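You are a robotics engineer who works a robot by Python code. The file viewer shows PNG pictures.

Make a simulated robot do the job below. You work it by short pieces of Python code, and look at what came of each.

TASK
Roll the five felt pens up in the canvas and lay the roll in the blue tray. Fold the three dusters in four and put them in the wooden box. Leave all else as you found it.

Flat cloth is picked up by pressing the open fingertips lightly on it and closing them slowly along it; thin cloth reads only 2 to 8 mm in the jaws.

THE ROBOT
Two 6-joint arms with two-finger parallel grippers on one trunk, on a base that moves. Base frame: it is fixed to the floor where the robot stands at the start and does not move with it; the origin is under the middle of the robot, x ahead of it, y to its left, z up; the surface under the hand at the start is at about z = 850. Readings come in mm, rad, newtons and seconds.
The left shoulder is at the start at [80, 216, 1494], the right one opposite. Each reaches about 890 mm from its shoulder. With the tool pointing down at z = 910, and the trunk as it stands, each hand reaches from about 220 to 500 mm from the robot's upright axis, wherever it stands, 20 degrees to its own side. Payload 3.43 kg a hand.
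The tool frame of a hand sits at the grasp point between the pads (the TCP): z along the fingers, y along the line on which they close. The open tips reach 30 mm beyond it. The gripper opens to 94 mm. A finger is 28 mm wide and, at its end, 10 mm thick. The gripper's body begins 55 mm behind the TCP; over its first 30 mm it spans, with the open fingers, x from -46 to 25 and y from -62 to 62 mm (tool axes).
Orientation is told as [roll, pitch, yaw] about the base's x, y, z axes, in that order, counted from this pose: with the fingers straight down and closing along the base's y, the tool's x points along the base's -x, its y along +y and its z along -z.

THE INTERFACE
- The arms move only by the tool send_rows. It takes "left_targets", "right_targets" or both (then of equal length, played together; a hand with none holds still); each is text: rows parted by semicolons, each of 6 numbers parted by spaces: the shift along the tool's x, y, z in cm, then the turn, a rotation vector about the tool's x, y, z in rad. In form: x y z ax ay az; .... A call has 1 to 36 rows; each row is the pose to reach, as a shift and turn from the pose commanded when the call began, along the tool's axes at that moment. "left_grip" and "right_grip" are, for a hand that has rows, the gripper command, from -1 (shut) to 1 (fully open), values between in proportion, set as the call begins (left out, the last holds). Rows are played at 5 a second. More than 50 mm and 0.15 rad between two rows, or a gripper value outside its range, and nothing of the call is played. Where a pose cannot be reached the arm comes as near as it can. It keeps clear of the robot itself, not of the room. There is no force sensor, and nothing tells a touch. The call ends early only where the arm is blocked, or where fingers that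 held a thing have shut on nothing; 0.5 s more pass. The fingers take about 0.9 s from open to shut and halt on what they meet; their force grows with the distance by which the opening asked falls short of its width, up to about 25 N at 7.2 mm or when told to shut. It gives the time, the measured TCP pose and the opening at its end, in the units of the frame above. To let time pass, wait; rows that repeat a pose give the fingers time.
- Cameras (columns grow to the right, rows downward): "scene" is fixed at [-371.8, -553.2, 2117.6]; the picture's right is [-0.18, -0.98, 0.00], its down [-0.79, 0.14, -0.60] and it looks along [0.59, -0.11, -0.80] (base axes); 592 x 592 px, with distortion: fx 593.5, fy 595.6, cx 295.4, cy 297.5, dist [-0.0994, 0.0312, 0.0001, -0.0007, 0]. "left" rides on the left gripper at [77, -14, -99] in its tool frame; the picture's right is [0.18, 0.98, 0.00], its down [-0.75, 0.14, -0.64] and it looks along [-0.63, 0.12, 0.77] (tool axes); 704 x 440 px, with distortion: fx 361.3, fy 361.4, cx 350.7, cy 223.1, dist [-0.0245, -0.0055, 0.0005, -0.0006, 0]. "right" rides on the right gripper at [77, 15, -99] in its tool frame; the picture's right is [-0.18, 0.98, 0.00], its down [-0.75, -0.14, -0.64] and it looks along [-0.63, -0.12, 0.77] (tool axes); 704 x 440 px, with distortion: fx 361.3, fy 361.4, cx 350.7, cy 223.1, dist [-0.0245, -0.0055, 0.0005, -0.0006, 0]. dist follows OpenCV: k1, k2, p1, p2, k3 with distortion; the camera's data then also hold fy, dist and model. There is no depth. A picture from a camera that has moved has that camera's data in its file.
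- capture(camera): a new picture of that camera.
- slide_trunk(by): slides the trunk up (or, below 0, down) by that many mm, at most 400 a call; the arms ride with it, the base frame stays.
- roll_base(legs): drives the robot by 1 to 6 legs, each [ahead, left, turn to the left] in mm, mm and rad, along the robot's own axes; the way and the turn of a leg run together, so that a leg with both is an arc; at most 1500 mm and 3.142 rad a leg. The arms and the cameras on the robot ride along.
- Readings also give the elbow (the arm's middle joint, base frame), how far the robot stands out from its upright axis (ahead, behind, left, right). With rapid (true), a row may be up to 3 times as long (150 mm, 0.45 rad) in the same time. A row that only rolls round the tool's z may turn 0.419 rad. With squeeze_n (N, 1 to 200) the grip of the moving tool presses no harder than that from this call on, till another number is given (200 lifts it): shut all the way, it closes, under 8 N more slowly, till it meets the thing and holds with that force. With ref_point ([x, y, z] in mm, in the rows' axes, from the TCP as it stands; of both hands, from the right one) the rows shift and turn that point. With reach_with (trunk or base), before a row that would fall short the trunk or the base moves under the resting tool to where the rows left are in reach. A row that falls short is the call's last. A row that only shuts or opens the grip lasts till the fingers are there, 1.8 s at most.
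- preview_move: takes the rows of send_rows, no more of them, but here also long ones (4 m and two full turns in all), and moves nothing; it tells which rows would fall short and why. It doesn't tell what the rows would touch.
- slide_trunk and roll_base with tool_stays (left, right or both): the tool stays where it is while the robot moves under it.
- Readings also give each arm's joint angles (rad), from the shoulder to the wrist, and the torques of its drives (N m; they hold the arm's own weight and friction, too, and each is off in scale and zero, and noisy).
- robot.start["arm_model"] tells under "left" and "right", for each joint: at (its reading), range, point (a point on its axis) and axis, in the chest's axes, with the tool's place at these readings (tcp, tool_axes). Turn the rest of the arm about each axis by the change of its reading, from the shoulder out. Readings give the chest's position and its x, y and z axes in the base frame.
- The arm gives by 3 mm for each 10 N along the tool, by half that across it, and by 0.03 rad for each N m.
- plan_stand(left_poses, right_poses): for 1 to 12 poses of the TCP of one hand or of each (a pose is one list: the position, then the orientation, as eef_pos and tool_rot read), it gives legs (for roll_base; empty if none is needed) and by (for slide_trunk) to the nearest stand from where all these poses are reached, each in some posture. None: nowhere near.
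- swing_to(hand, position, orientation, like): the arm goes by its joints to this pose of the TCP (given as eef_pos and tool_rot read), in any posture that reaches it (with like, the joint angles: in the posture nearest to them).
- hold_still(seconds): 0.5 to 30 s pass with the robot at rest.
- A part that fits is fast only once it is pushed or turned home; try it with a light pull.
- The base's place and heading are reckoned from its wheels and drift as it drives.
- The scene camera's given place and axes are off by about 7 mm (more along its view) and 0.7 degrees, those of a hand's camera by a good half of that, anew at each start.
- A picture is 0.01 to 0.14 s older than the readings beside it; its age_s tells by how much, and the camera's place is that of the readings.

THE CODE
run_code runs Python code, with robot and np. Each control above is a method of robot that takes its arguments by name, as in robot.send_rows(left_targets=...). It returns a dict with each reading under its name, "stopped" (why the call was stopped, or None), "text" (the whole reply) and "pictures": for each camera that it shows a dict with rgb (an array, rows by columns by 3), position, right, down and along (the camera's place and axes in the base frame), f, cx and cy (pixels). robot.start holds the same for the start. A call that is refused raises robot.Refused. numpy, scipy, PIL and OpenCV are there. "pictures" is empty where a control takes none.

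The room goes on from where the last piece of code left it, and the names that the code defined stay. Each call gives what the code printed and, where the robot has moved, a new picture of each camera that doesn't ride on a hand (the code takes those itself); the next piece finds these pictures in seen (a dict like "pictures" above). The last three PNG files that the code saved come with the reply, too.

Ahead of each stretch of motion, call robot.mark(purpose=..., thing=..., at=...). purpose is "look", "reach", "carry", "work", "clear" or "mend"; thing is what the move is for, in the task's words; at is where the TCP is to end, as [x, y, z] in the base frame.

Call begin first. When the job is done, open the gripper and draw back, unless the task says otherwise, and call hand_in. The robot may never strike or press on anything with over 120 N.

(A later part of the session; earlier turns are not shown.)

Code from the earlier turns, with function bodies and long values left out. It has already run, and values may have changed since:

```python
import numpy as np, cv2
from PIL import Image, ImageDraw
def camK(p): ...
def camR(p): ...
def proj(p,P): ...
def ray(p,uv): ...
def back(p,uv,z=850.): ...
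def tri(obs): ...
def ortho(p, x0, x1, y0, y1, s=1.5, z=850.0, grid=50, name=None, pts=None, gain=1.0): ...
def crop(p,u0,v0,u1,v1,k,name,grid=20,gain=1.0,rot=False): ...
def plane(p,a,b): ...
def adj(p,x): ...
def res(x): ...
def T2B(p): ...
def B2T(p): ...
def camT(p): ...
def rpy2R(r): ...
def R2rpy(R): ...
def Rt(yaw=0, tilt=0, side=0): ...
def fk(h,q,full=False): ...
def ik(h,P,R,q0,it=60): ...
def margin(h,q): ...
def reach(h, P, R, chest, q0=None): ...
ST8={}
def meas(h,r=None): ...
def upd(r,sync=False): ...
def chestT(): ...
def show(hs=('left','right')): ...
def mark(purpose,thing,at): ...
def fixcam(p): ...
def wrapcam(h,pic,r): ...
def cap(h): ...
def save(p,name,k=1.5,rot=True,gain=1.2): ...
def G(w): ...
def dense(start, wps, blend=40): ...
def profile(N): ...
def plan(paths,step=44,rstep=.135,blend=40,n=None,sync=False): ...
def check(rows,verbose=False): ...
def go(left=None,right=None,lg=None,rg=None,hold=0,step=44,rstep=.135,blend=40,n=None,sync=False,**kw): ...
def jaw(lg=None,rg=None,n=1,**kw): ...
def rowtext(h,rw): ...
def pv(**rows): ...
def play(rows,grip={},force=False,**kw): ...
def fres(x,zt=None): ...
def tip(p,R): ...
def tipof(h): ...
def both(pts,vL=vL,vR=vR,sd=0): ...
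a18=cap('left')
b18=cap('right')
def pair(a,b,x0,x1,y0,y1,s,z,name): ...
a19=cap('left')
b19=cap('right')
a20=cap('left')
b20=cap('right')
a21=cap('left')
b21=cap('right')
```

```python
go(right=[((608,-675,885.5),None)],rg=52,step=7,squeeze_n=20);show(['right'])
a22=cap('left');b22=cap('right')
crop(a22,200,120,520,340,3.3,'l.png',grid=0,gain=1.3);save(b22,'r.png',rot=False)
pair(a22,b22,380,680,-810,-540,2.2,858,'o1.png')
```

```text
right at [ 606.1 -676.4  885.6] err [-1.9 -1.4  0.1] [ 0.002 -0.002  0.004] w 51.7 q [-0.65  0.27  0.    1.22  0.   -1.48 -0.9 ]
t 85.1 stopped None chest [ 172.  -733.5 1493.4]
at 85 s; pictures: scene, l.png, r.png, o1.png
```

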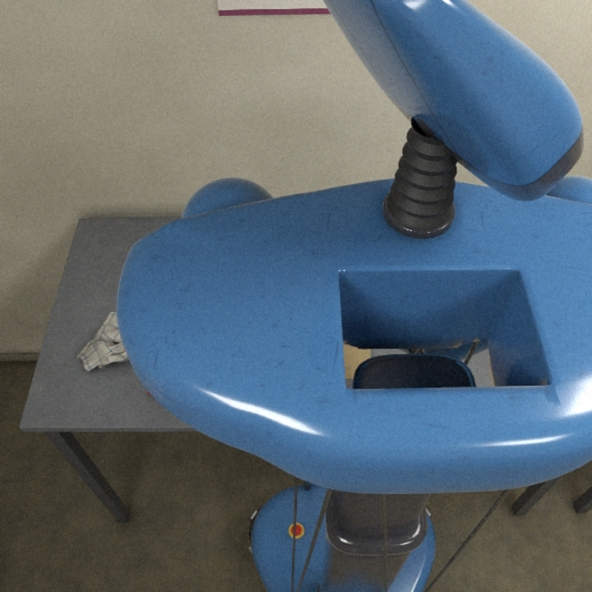

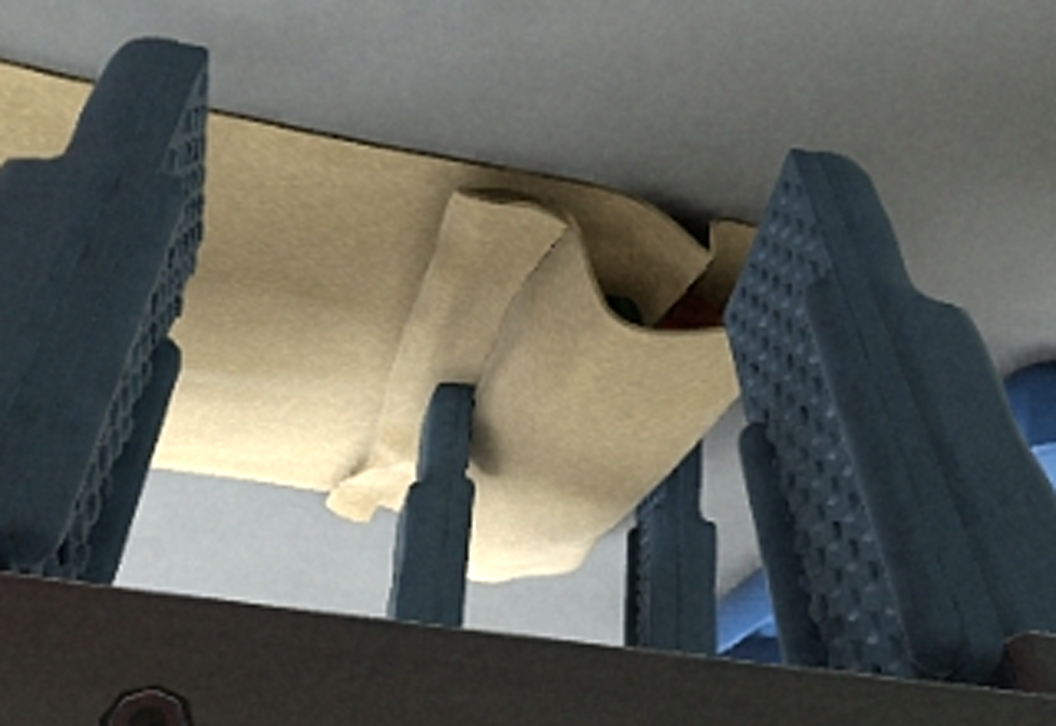

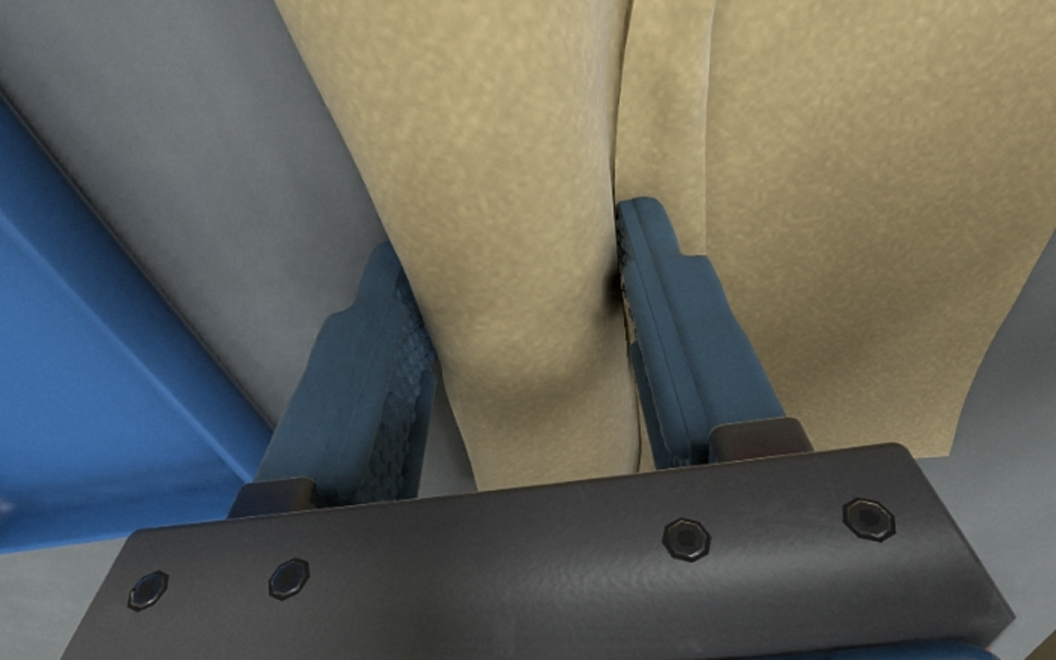

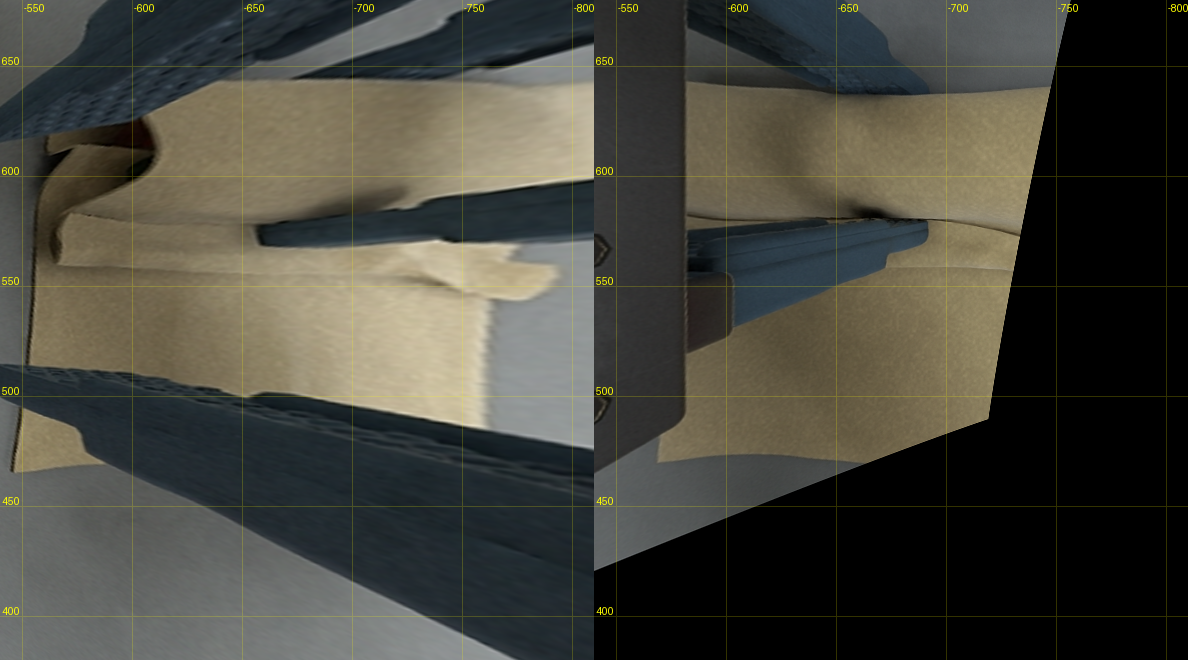

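```python
mark('reach','canvas',(480,-668,884))
go(left=[((500,-600,945),Rt(-35,15,-8)),((478,-668,915),Rt(0,20)),((478,-668,883.3),Rt(0,20))],right=[((608,-675,887),None)],blend=25,step=35);show()
a23=cap('left');save(a23,'l0.png',rot=True)
mark('work','canvas',(634,-675,887))
go(right=[((634,-675,887),None)],step=7);show()
a24=cap('left');b24=cap('right')
save(a24,'l.png',rot=True);save(b24,'r.png',rot=False)
```

```text
left at [ 478.2 -668.2  884.4] err [ 0.2 -0.2  1.1] [ 0.    -0.005  0.002] w 69.7 q [-0.77 -0.37  0.    1.85 -0.26 -1.23  0.82]
right at [ 606.  -676.3  886.9] err [-2.  -1.3 -0.1] [-0.    -0.002  0.004] w 51.7 q [-0.65  0.27  0.    1.22  0.   -1.49 -0.9 ]
t 88.3 stopped None chest [ 171.6 -733.6 1493.5]
left at [ 478.5 -668.3  884.4] err [ 0.5 -0.3  1.1] [ 0.    -0.005  0.002] w 69.7 q [-0.77 -0.37  0.    1.85 -0.26 -1.23  0.82]
right at [ 632.7 -676.2  887.2] err [-1.3 -1.2  0.2] [ 0.002 -0.002  0.004] w 51.9 q [-0.62  0.34  0.    1.12  0.   -1.46 -0.93]
t 89.8 stopped None chest [ 171.7 -733.7 1493.4]
at 90 s; pictures: scene, l0.png, l.png, r.png
```

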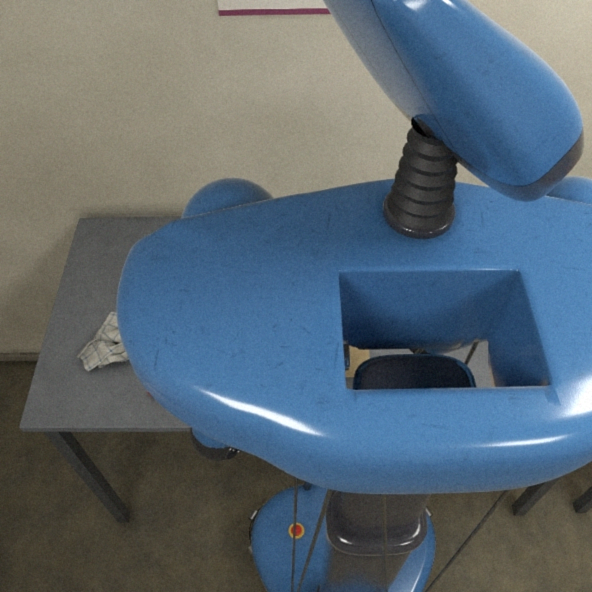

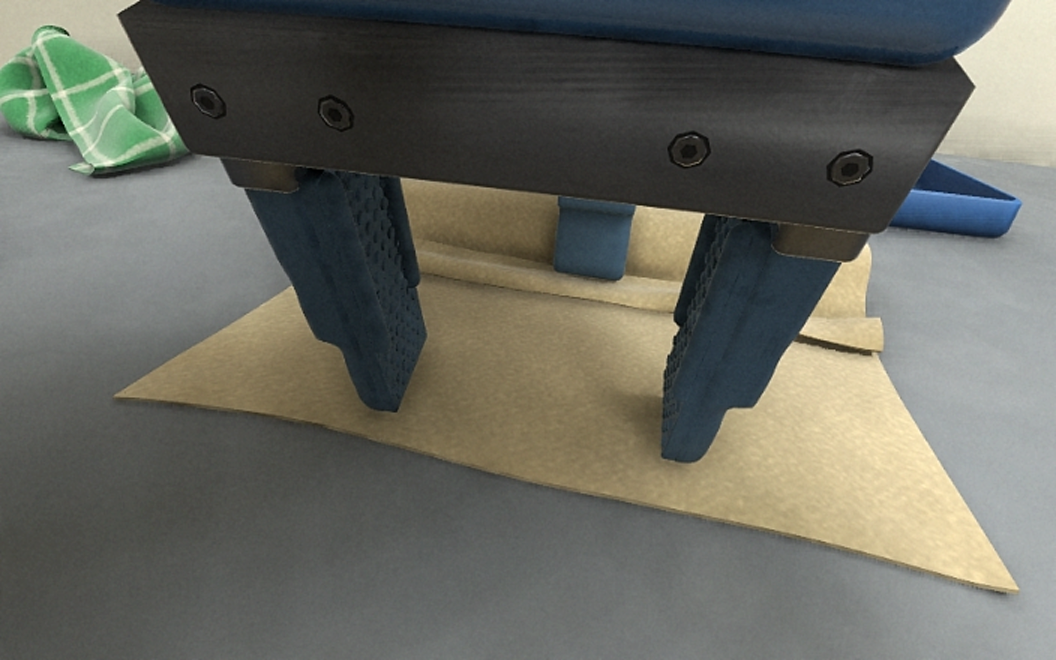

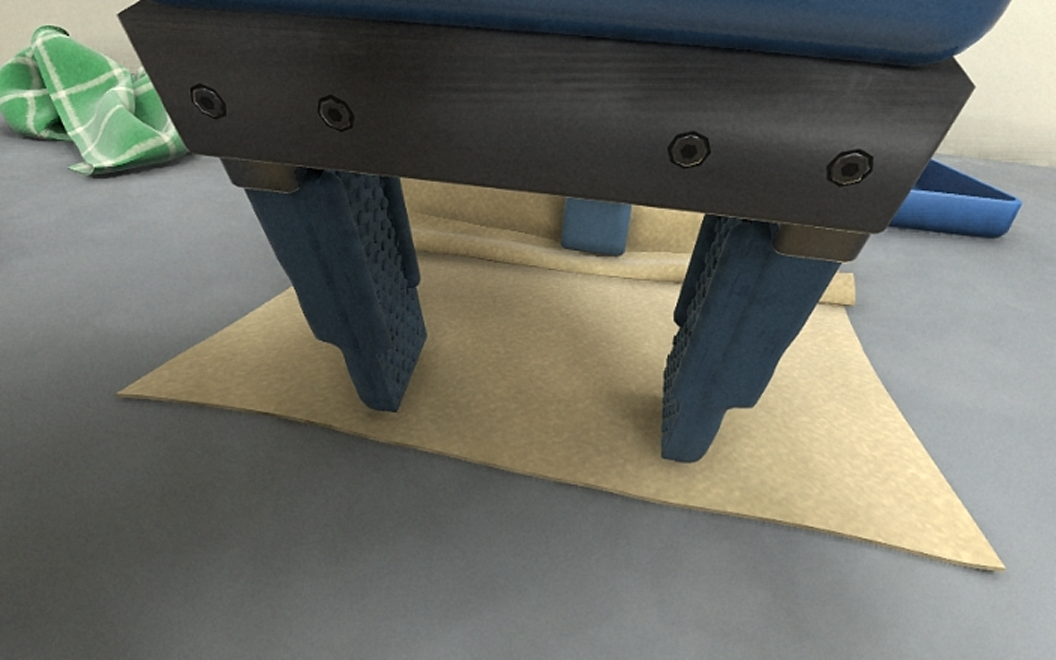

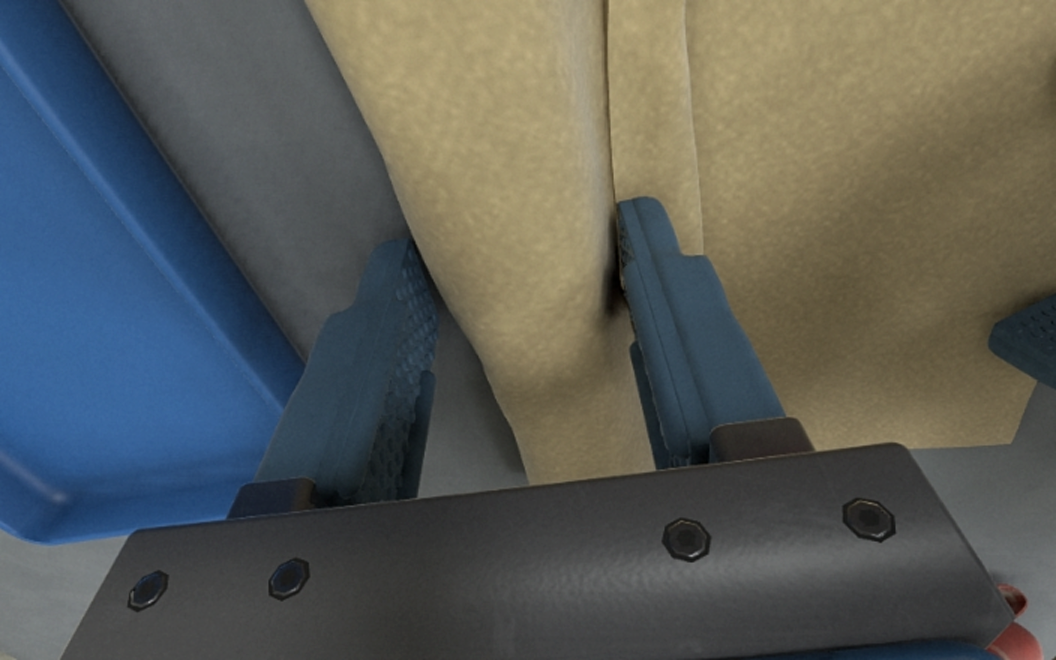

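```python
mark('clear','canvas',(631,-675,925))
go(right=[((631,-675,925),None)],left=[((478,-664,915),None)],rg=66,n=4,step=20)
mark('reach','canvas',(488,-738,915))
go(left=[((485,-615,925),Rt(-55,8)),((489,-598,915),Rt(-90))],right=[((600,-735,935),Rt(90)),((489,-738,915),Rt(90))],lg=38,rg=38,blend=30);show()
a25=cap('left');b25=cap('right')
save(a25,'l.png',rot=False);save(b25,'r.png',rot=False)
pair(a25,b25,420,720,-810,-530,2.2,851.5,'o1.png')
```

```text
left at [ 488.8 -598.1  914.9] err [-0.2 -0.1 -0.1] [-0.005  0.    -0.   ] w 37.8 q [-0.33 -0.29  0.    1.93  0.   -1.64 -1.25]
right at [ 487.5 -739.4  914.4] err [-1.5 -1.4 -0.6] [ 0.005 -0.005  0.001] w 38.2 q [-0.72 -0.12  0.    1.78  0.   -1.65 -0.84]
t 94.5 stopped None chest [ 172.  -733.5 1493.4]
at 95 s; pictures: scene, l.png, r.png, o1.png
```

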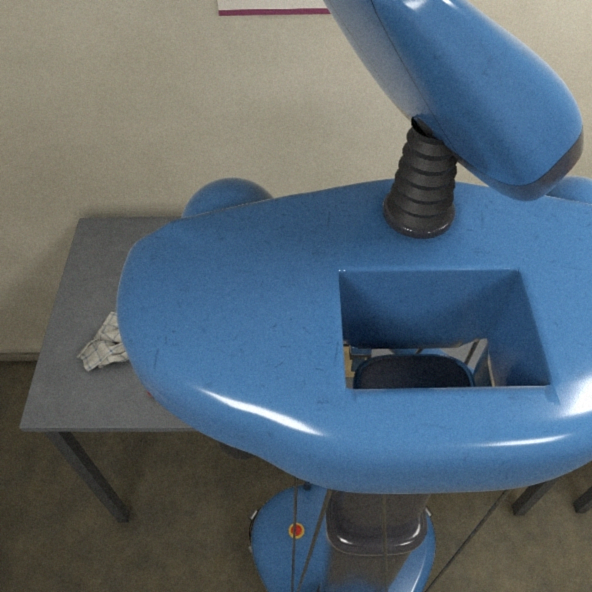

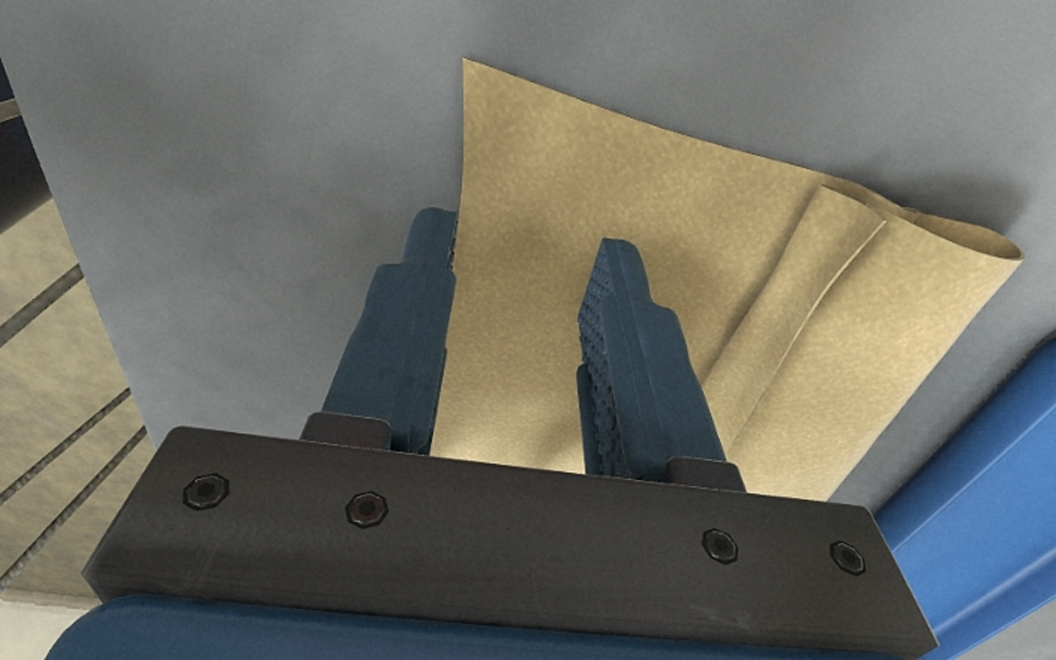

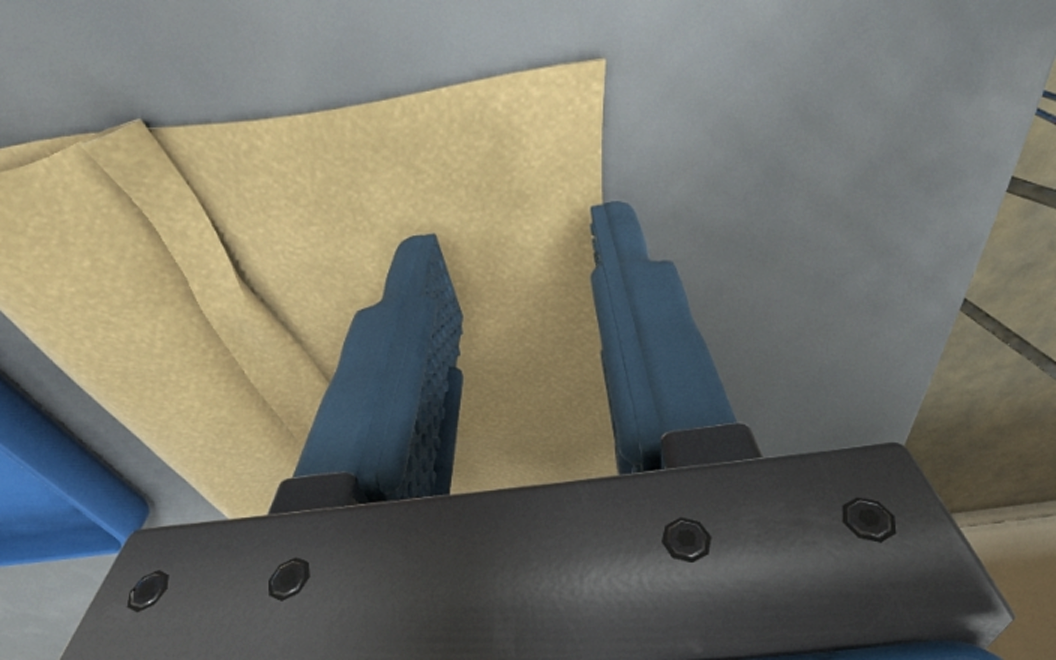

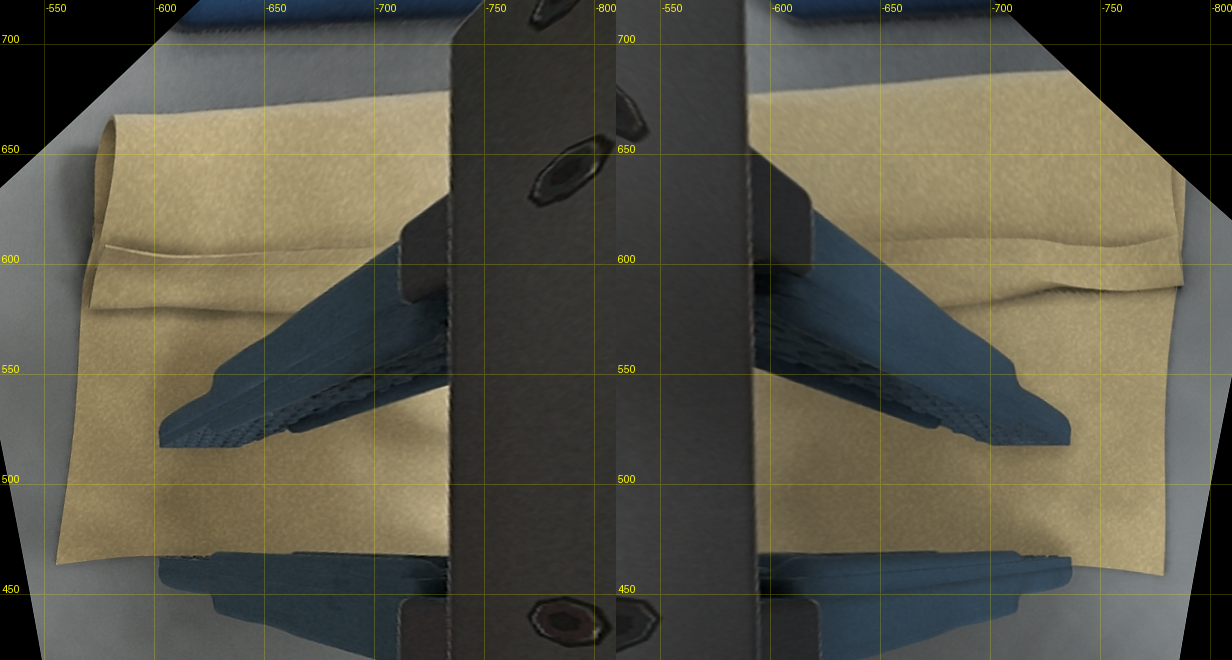

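```python
go(left=[((484,-598,893),None),((484,-598,880),None)],right=[((481,-737,893),None),((481,-737,880),None)],step=25,blend=8);show()
jaw(lg=0,rg=0,squeeze_n=7);print(ST8['left_grip_width'],ST8['right_grip_width'])
a26=cap('left');b26=cap('right')
pair(a26,b26,420,720,-810,-530,2.2,851.5,'o1.png')
save(a26,'l.png',rot=False);save(b26,'r.png',rot=False)
```

```text
left at [ 483.5 -598.2  881.3] err [-0.5 -0.2  1.3] [-0.004 -0.005  0.002] w 37.8 q [-0.34 -0.3   0.    1.83  0.   -1.52 -1.24]
right at [ 479.7 -738.1  881.5] err [-1.3 -1.1  1.5] [ 0.003 -0.007  0.002] w 38.0 q [-0.74 -0.12  0.    1.68 -0.   -1.54 -0.82]
t 95.3 stopped None chest [ 171.  -733.7 1493.6]
2.7 2.9
at 99 s; pictures: scene, o1.png, l.png, r.png
```

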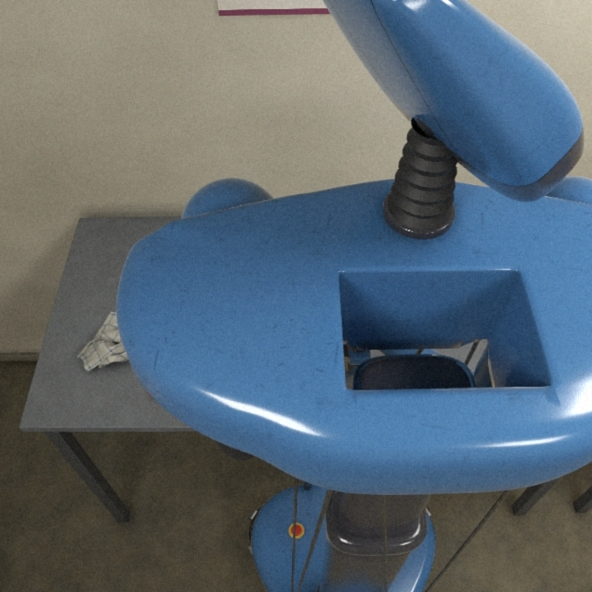

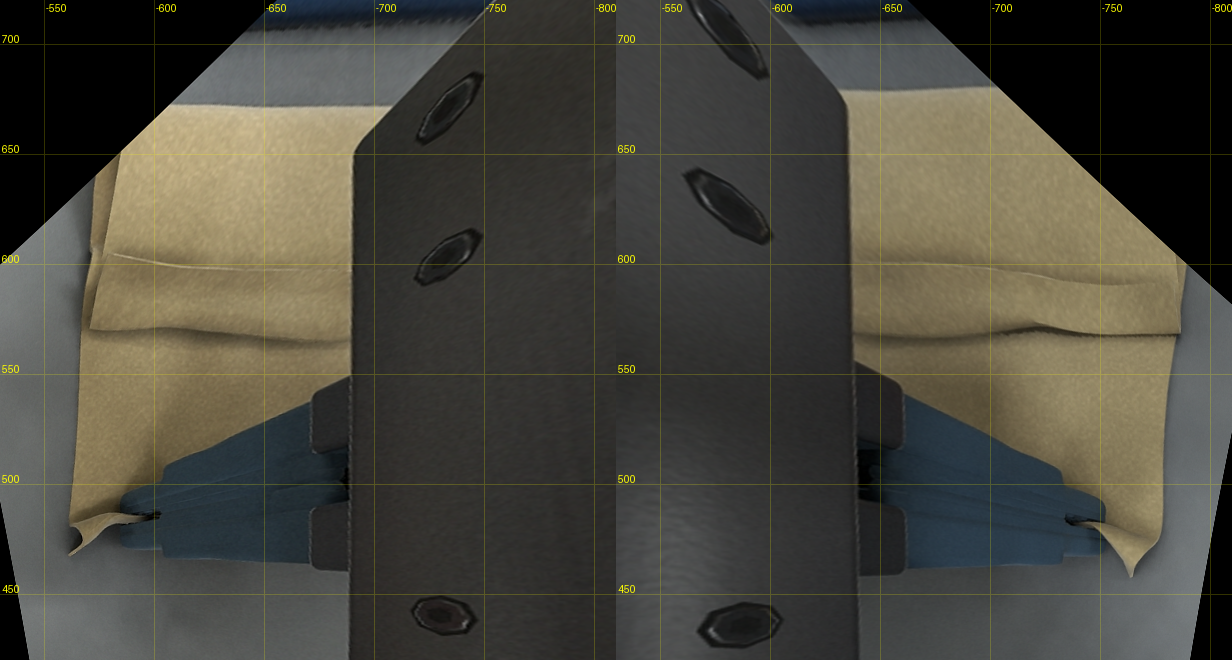

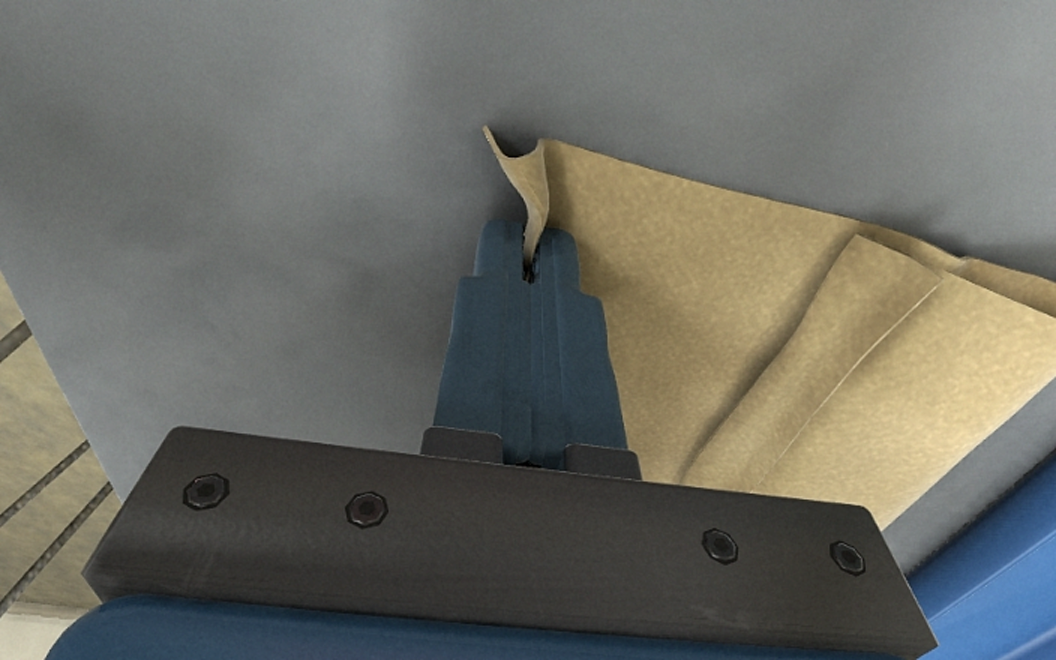

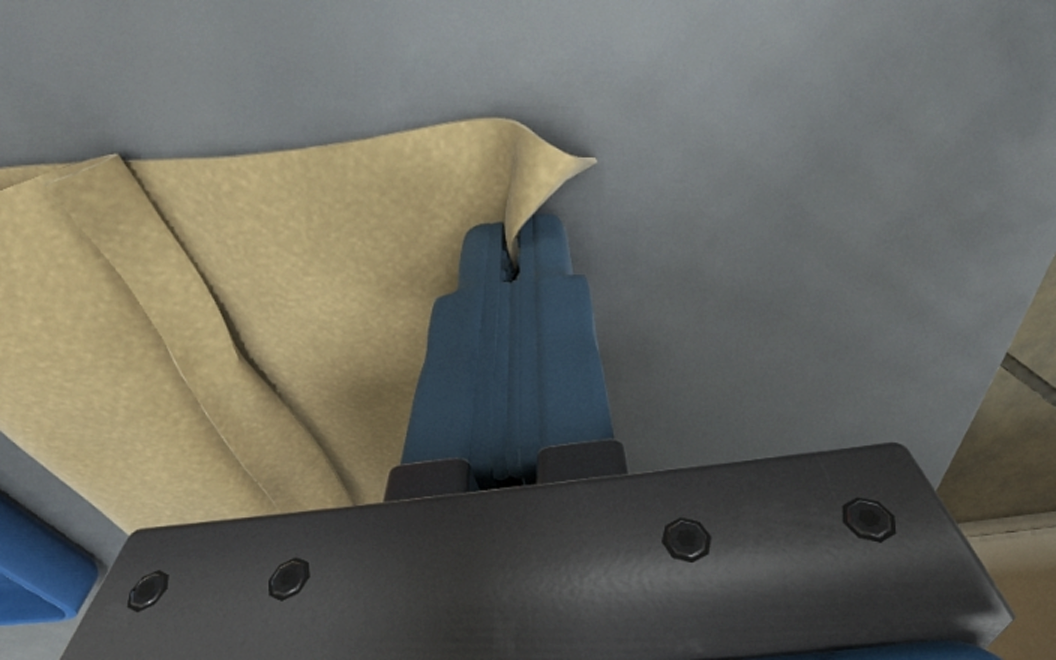

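```python
vL,vR=-598,-738
mark('work','canvas',(605,-668,985))
arc=[(586-101*np.cos(t),855+101*np.sin(t),tl) for t,tl in zip(np.radians([15,35,55,75,97]),[2,2,0,-3,-6])]
go(**both(arc,vL,vR),lg=0,rg=0,squeeze_n=20,step=18,blend=20,sync=True);show()
a27=cap('left');b27=cap('right')
save(a27,'l.png',rot=False);save(b27,'r.png',rot=False)
pair(a27,b27,520,720,-810,-530,2.2,860,'o1.png')
```

```text
left at [ 600.6 -598.4  985.7] err [-0.8 -0.4  0.6] [-0.004 -0.006 -0.002] w 2.5 q [-0.22  0.07  0.    1.78  0.03 -1.96 -1.35]
right at [ 599.4 -739.5  985.2] err [-2.  -1.5  0.1] [ 0.005 -0.006  0.003] w 2.5 q [-0.51  0.19  0.    1.64  0.06 -1.91 -1.04]
t 101.7 stopped None chest [ 171.9 -733.6 1493.4]
at 102 s; pictures: scene, l.png, r.png, o1.png
```

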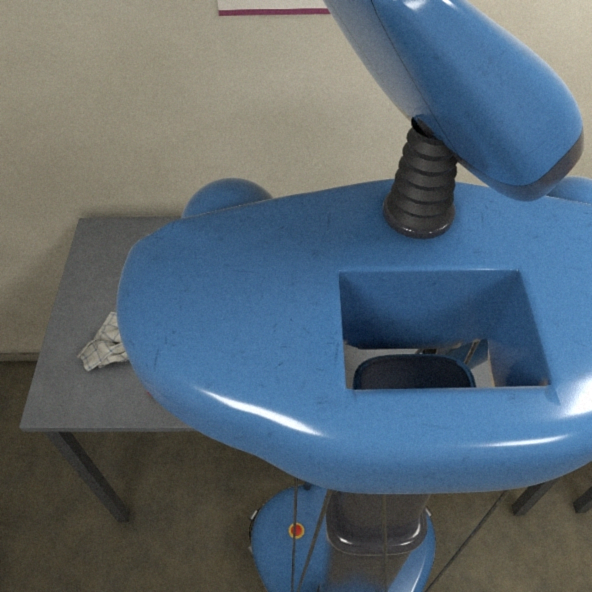

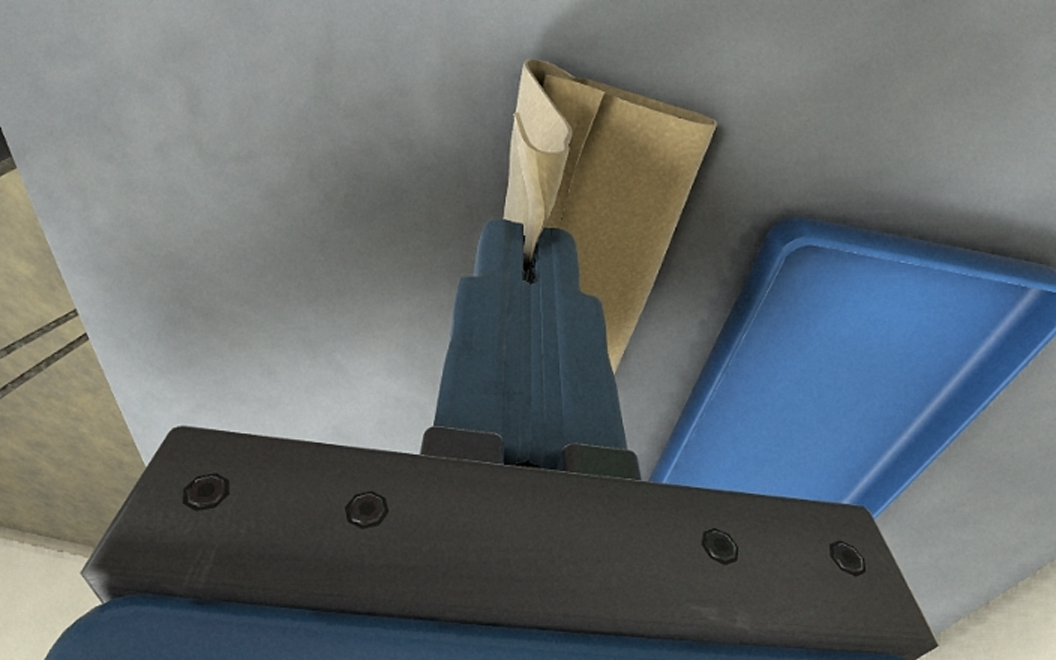

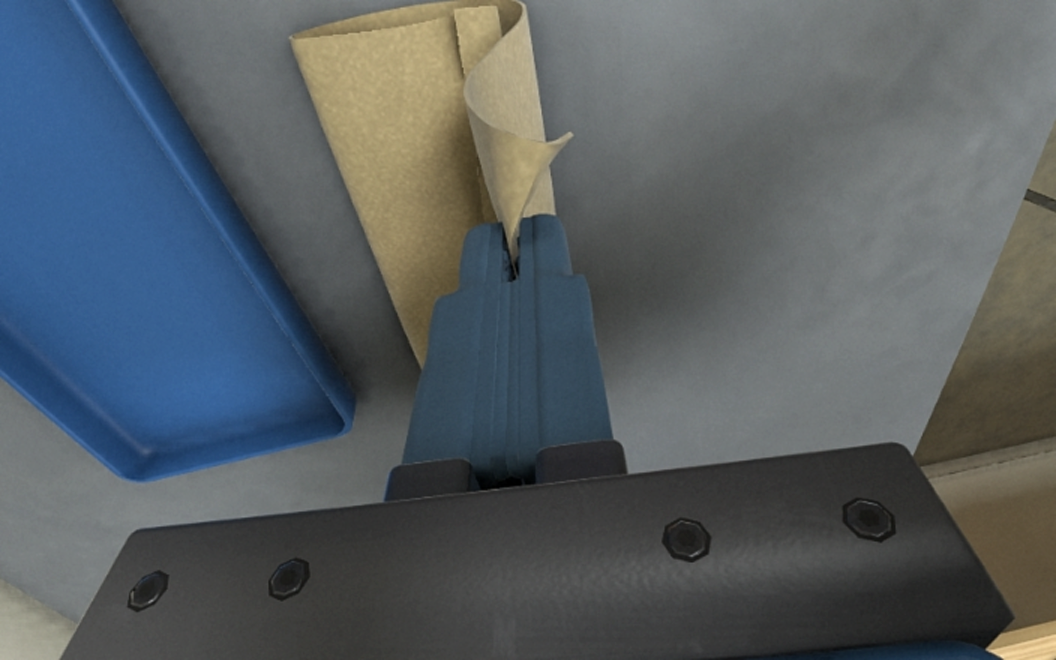

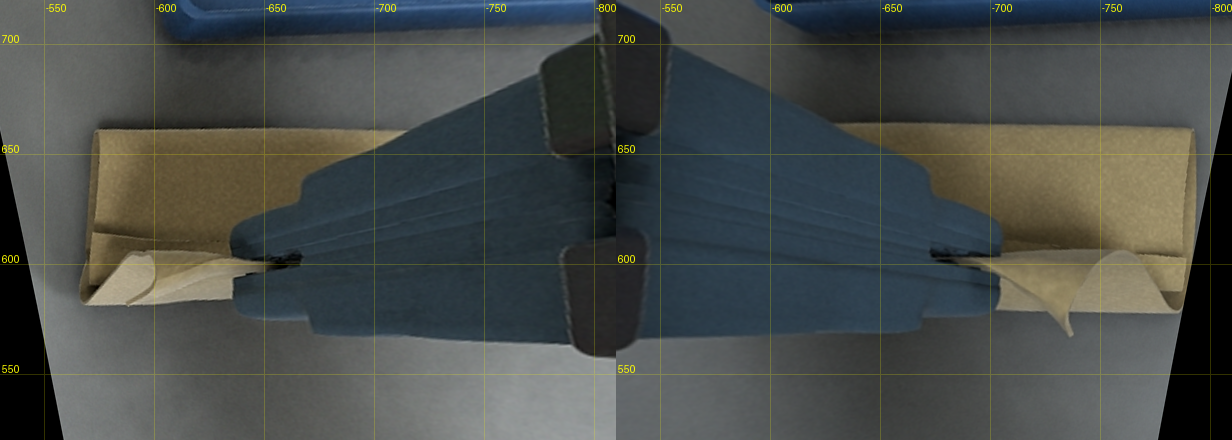

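```python
mark('work','canvas',(684,-668,889))
go(**both([(632,948,-8),(664,923,-11),(681,892,-14),(677,861,-15)],vL,vR),step=18,blend=20,sync=True);show()
a28=cap('left');b28=cap('right')
save(a28,'l.png',rot=False);save(b28,'r.png',rot=False)
pair(a28,b28,540,740,-810,-530,2.2,860,'o1.png')
```

```text
left at [ 684.6 -598.6  890.4] err [-0.2 -0.6  0.4] [-0.002 -0.007 -0.002] w 2.5 q [-0.17  0.43  0.    0.97  0.04 -1.65 -1.41]
right at [ 683.5 -739.3  889.9] err [-1.3 -1.3 -0.1] [ 0.003 -0.004  0.003] w 2.5 q [-0.4   0.59  0.    0.7   0.1  -1.53 -1.18]
t 104.4 stopped None chest [ 172.3 -733.6 1493.4]
at 105 s; pictures: scene, l.png, r.png, o1.png
```

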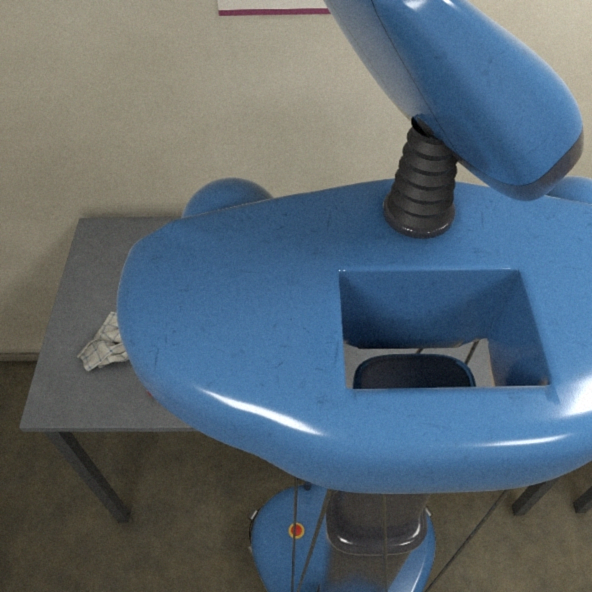

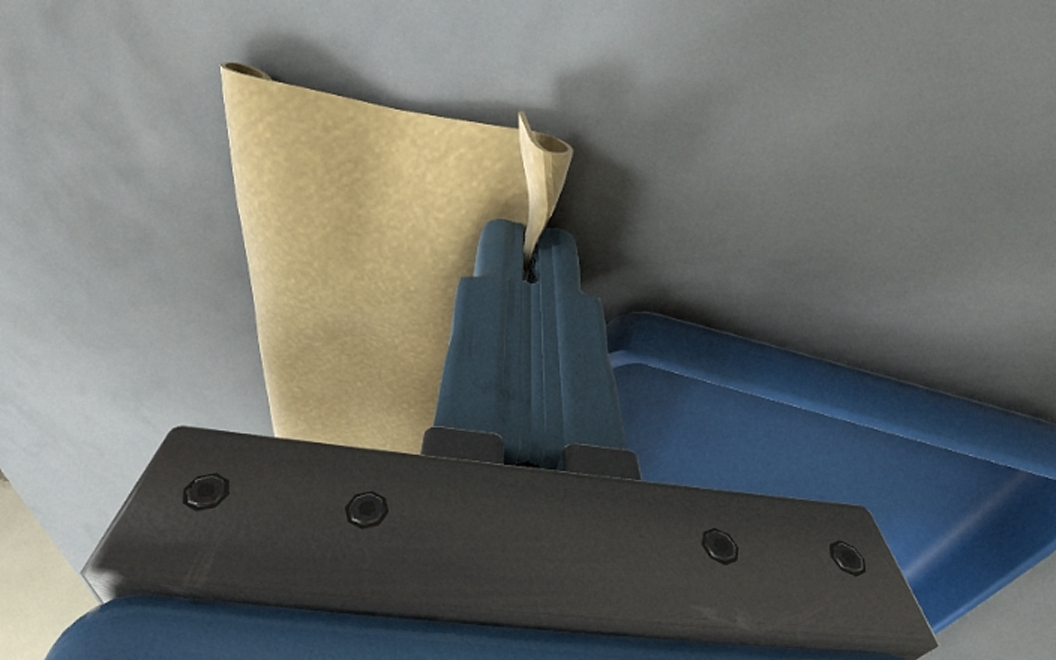

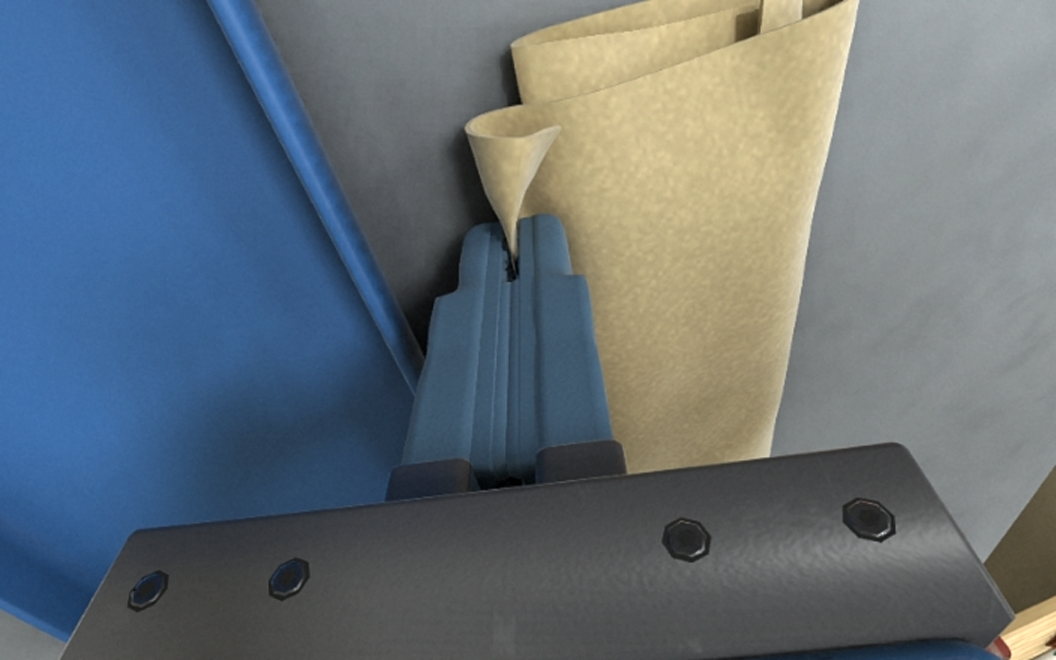

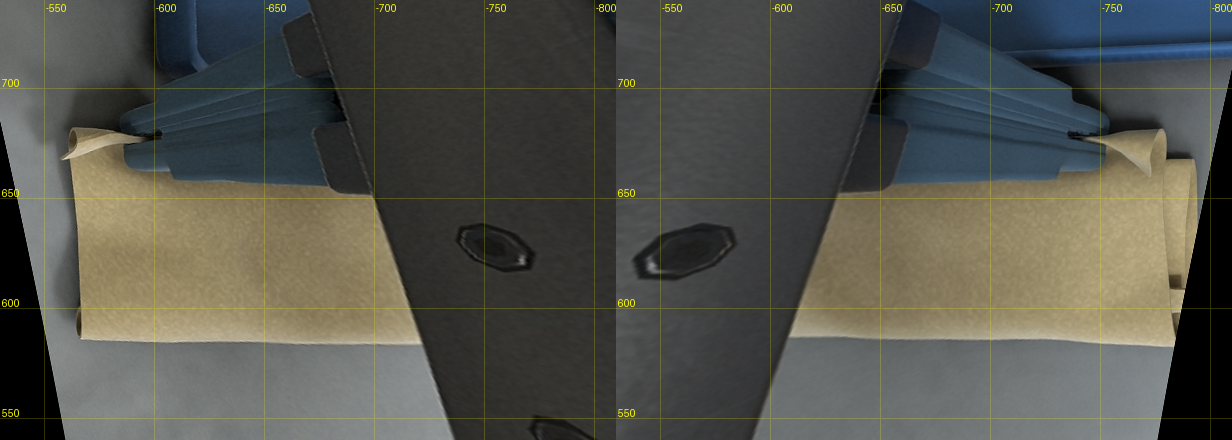

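```python
mark('clear','canvas',(690,-738,920))
go(**both([(679,863,-15),(684,895,-12)],vL,vR),lg=14,rg=14,step=12,n=4,sync=True)
RR=Rt(90,0,18);RL=Rt(-90,0,-38)
print(pv(left=[tip((686,-610,900),Rt(-90,0,-30)),tip((686,-650,875),RL),tip((686,-650,860),RL)],right=[tip((650,-720,910),Rt(90,0,12)),tip((628,-684,895),RR),tip((628,-684,859),RR)]))
mark('reach','canvas',(628,-693,925))
go(left=[tip((686,-600,905),Rt(-90,-5,-22)),tip((686,-635,890),RL)],right=[tip((660,-720,910),Rt(90,-4,10)),tip((628,-684,897),RR)],rg=94,lg=0);show()
a29=cap('left');b29=cap('right')
save(a29,'l.png',rot=False);save(b29,'r.png',rot=False)
pair(a29,b29,540,740,-810,-530,2.2,858,'o1.png')
```

```text
every row is in reach
left at [ 685.9 -616.5  914.1] err [-0.1  0.   0.5] [ 0.     0.002 -0.001] w 0.0 q [ 0.06  0.25  0.    1.2   0.66 -1.51 -1.7 ]
right at [ 626.3 -694.4  925.3] err [-1.7 -1.1 -0.2] [ 0.004 -0.007  0.003] w 93.7 q [-0.47  0.18  0.    1.44  0.28 -1.47 -1.11]
t 107.6 stopped None chest [ 172.3 -733.5 1493.4]
at 108 s; pictures: scene, l.png, r.png, o1.png
```

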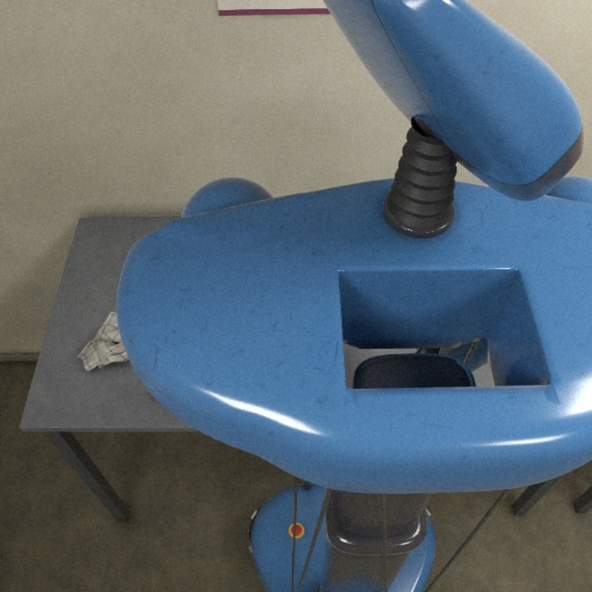

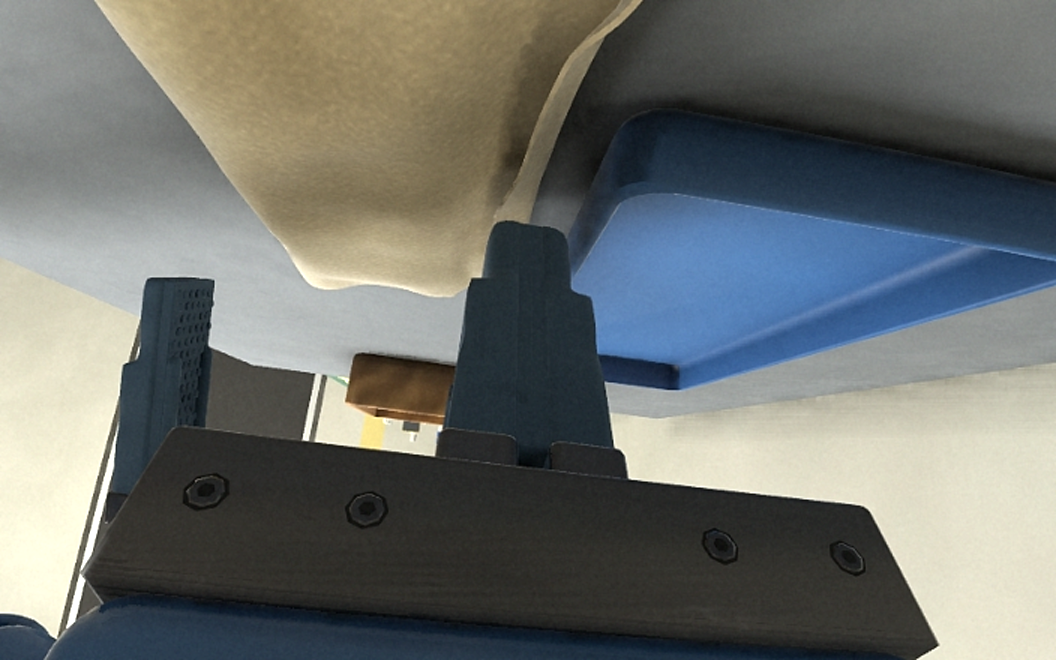

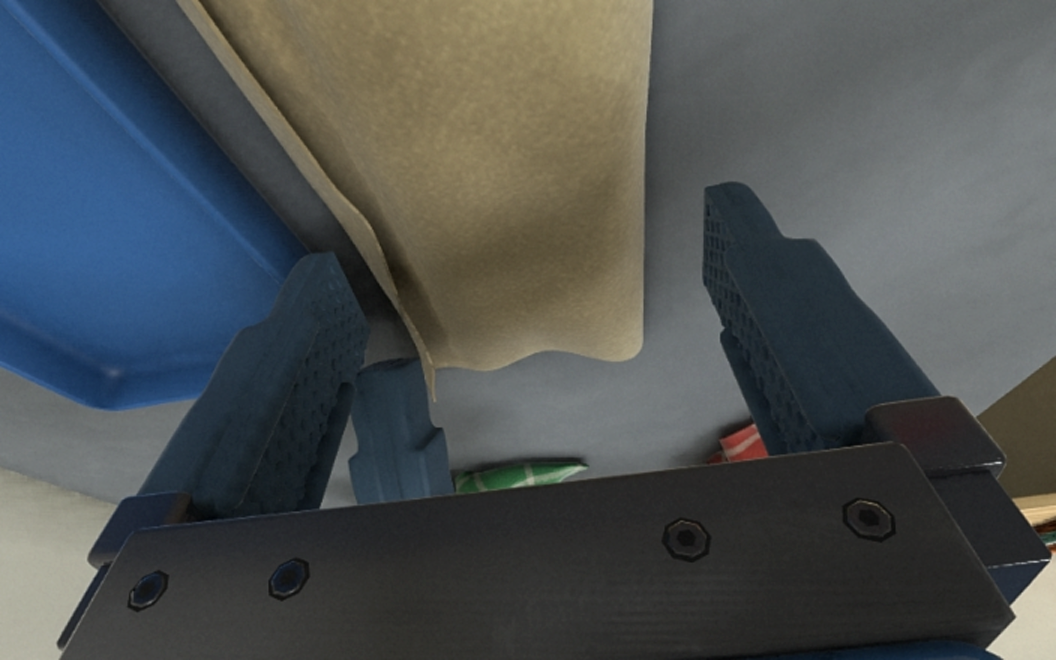

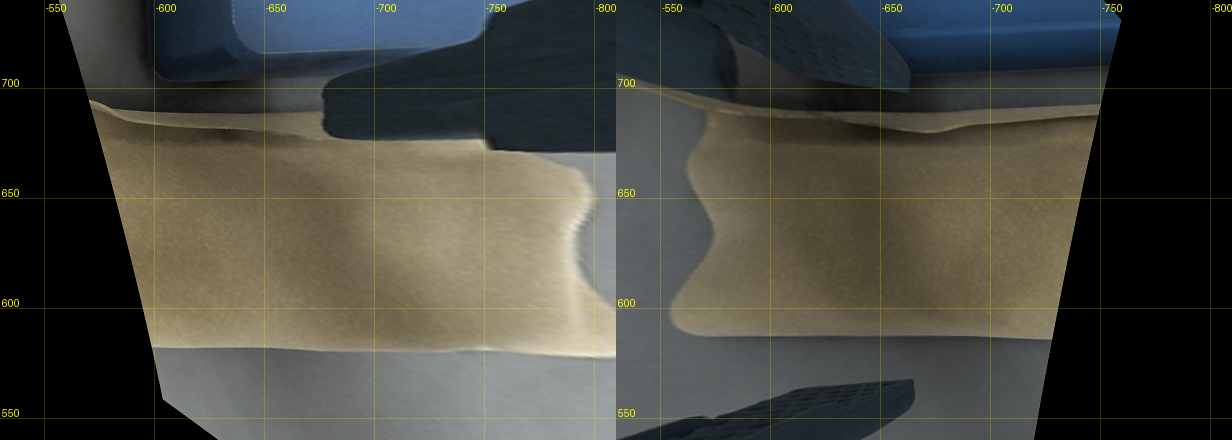

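```python
mark('work','canvas',(629,-686,888))
go(right=[tip((629,-677,875),RR),tip((629,-677,858.5),RR)],step=20,blend=8);show(['right'])
jaw(rg=50,squeeze_n=7);show(['right'])
a30=cap('left');b30=cap('right')
save(a30,'l.png',rot=True);save(b30,'r.png',rot=True)
pair(a30,b30,540,740,-810,-530,2.2,856,'o1.png')
```

```text
right at [ 627.1 -687.4  886.5] err [-1.9 -1.2 -0.5] [ 0.004 -0.005  0.004] w 93.7 q [-0.48  0.2   0.    1.28  0.29 -1.34 -1.13]
t 108.5 stopped None chest [ 172.2 -733.6 1493.4]
right at [ 627.7 -687.7  887.2] err [-1.3 -1.5  0.2] [ 0.004 -0.007  0.005] w 73.3 q [-0.48  0.2   0.    1.28  0.29 -1.34 -1.14]
t 110.7 stopped None chest [ 172.  -733.5 1493.4]
at 111 s; pictures: scene, l.png, r.png, o1.png
```

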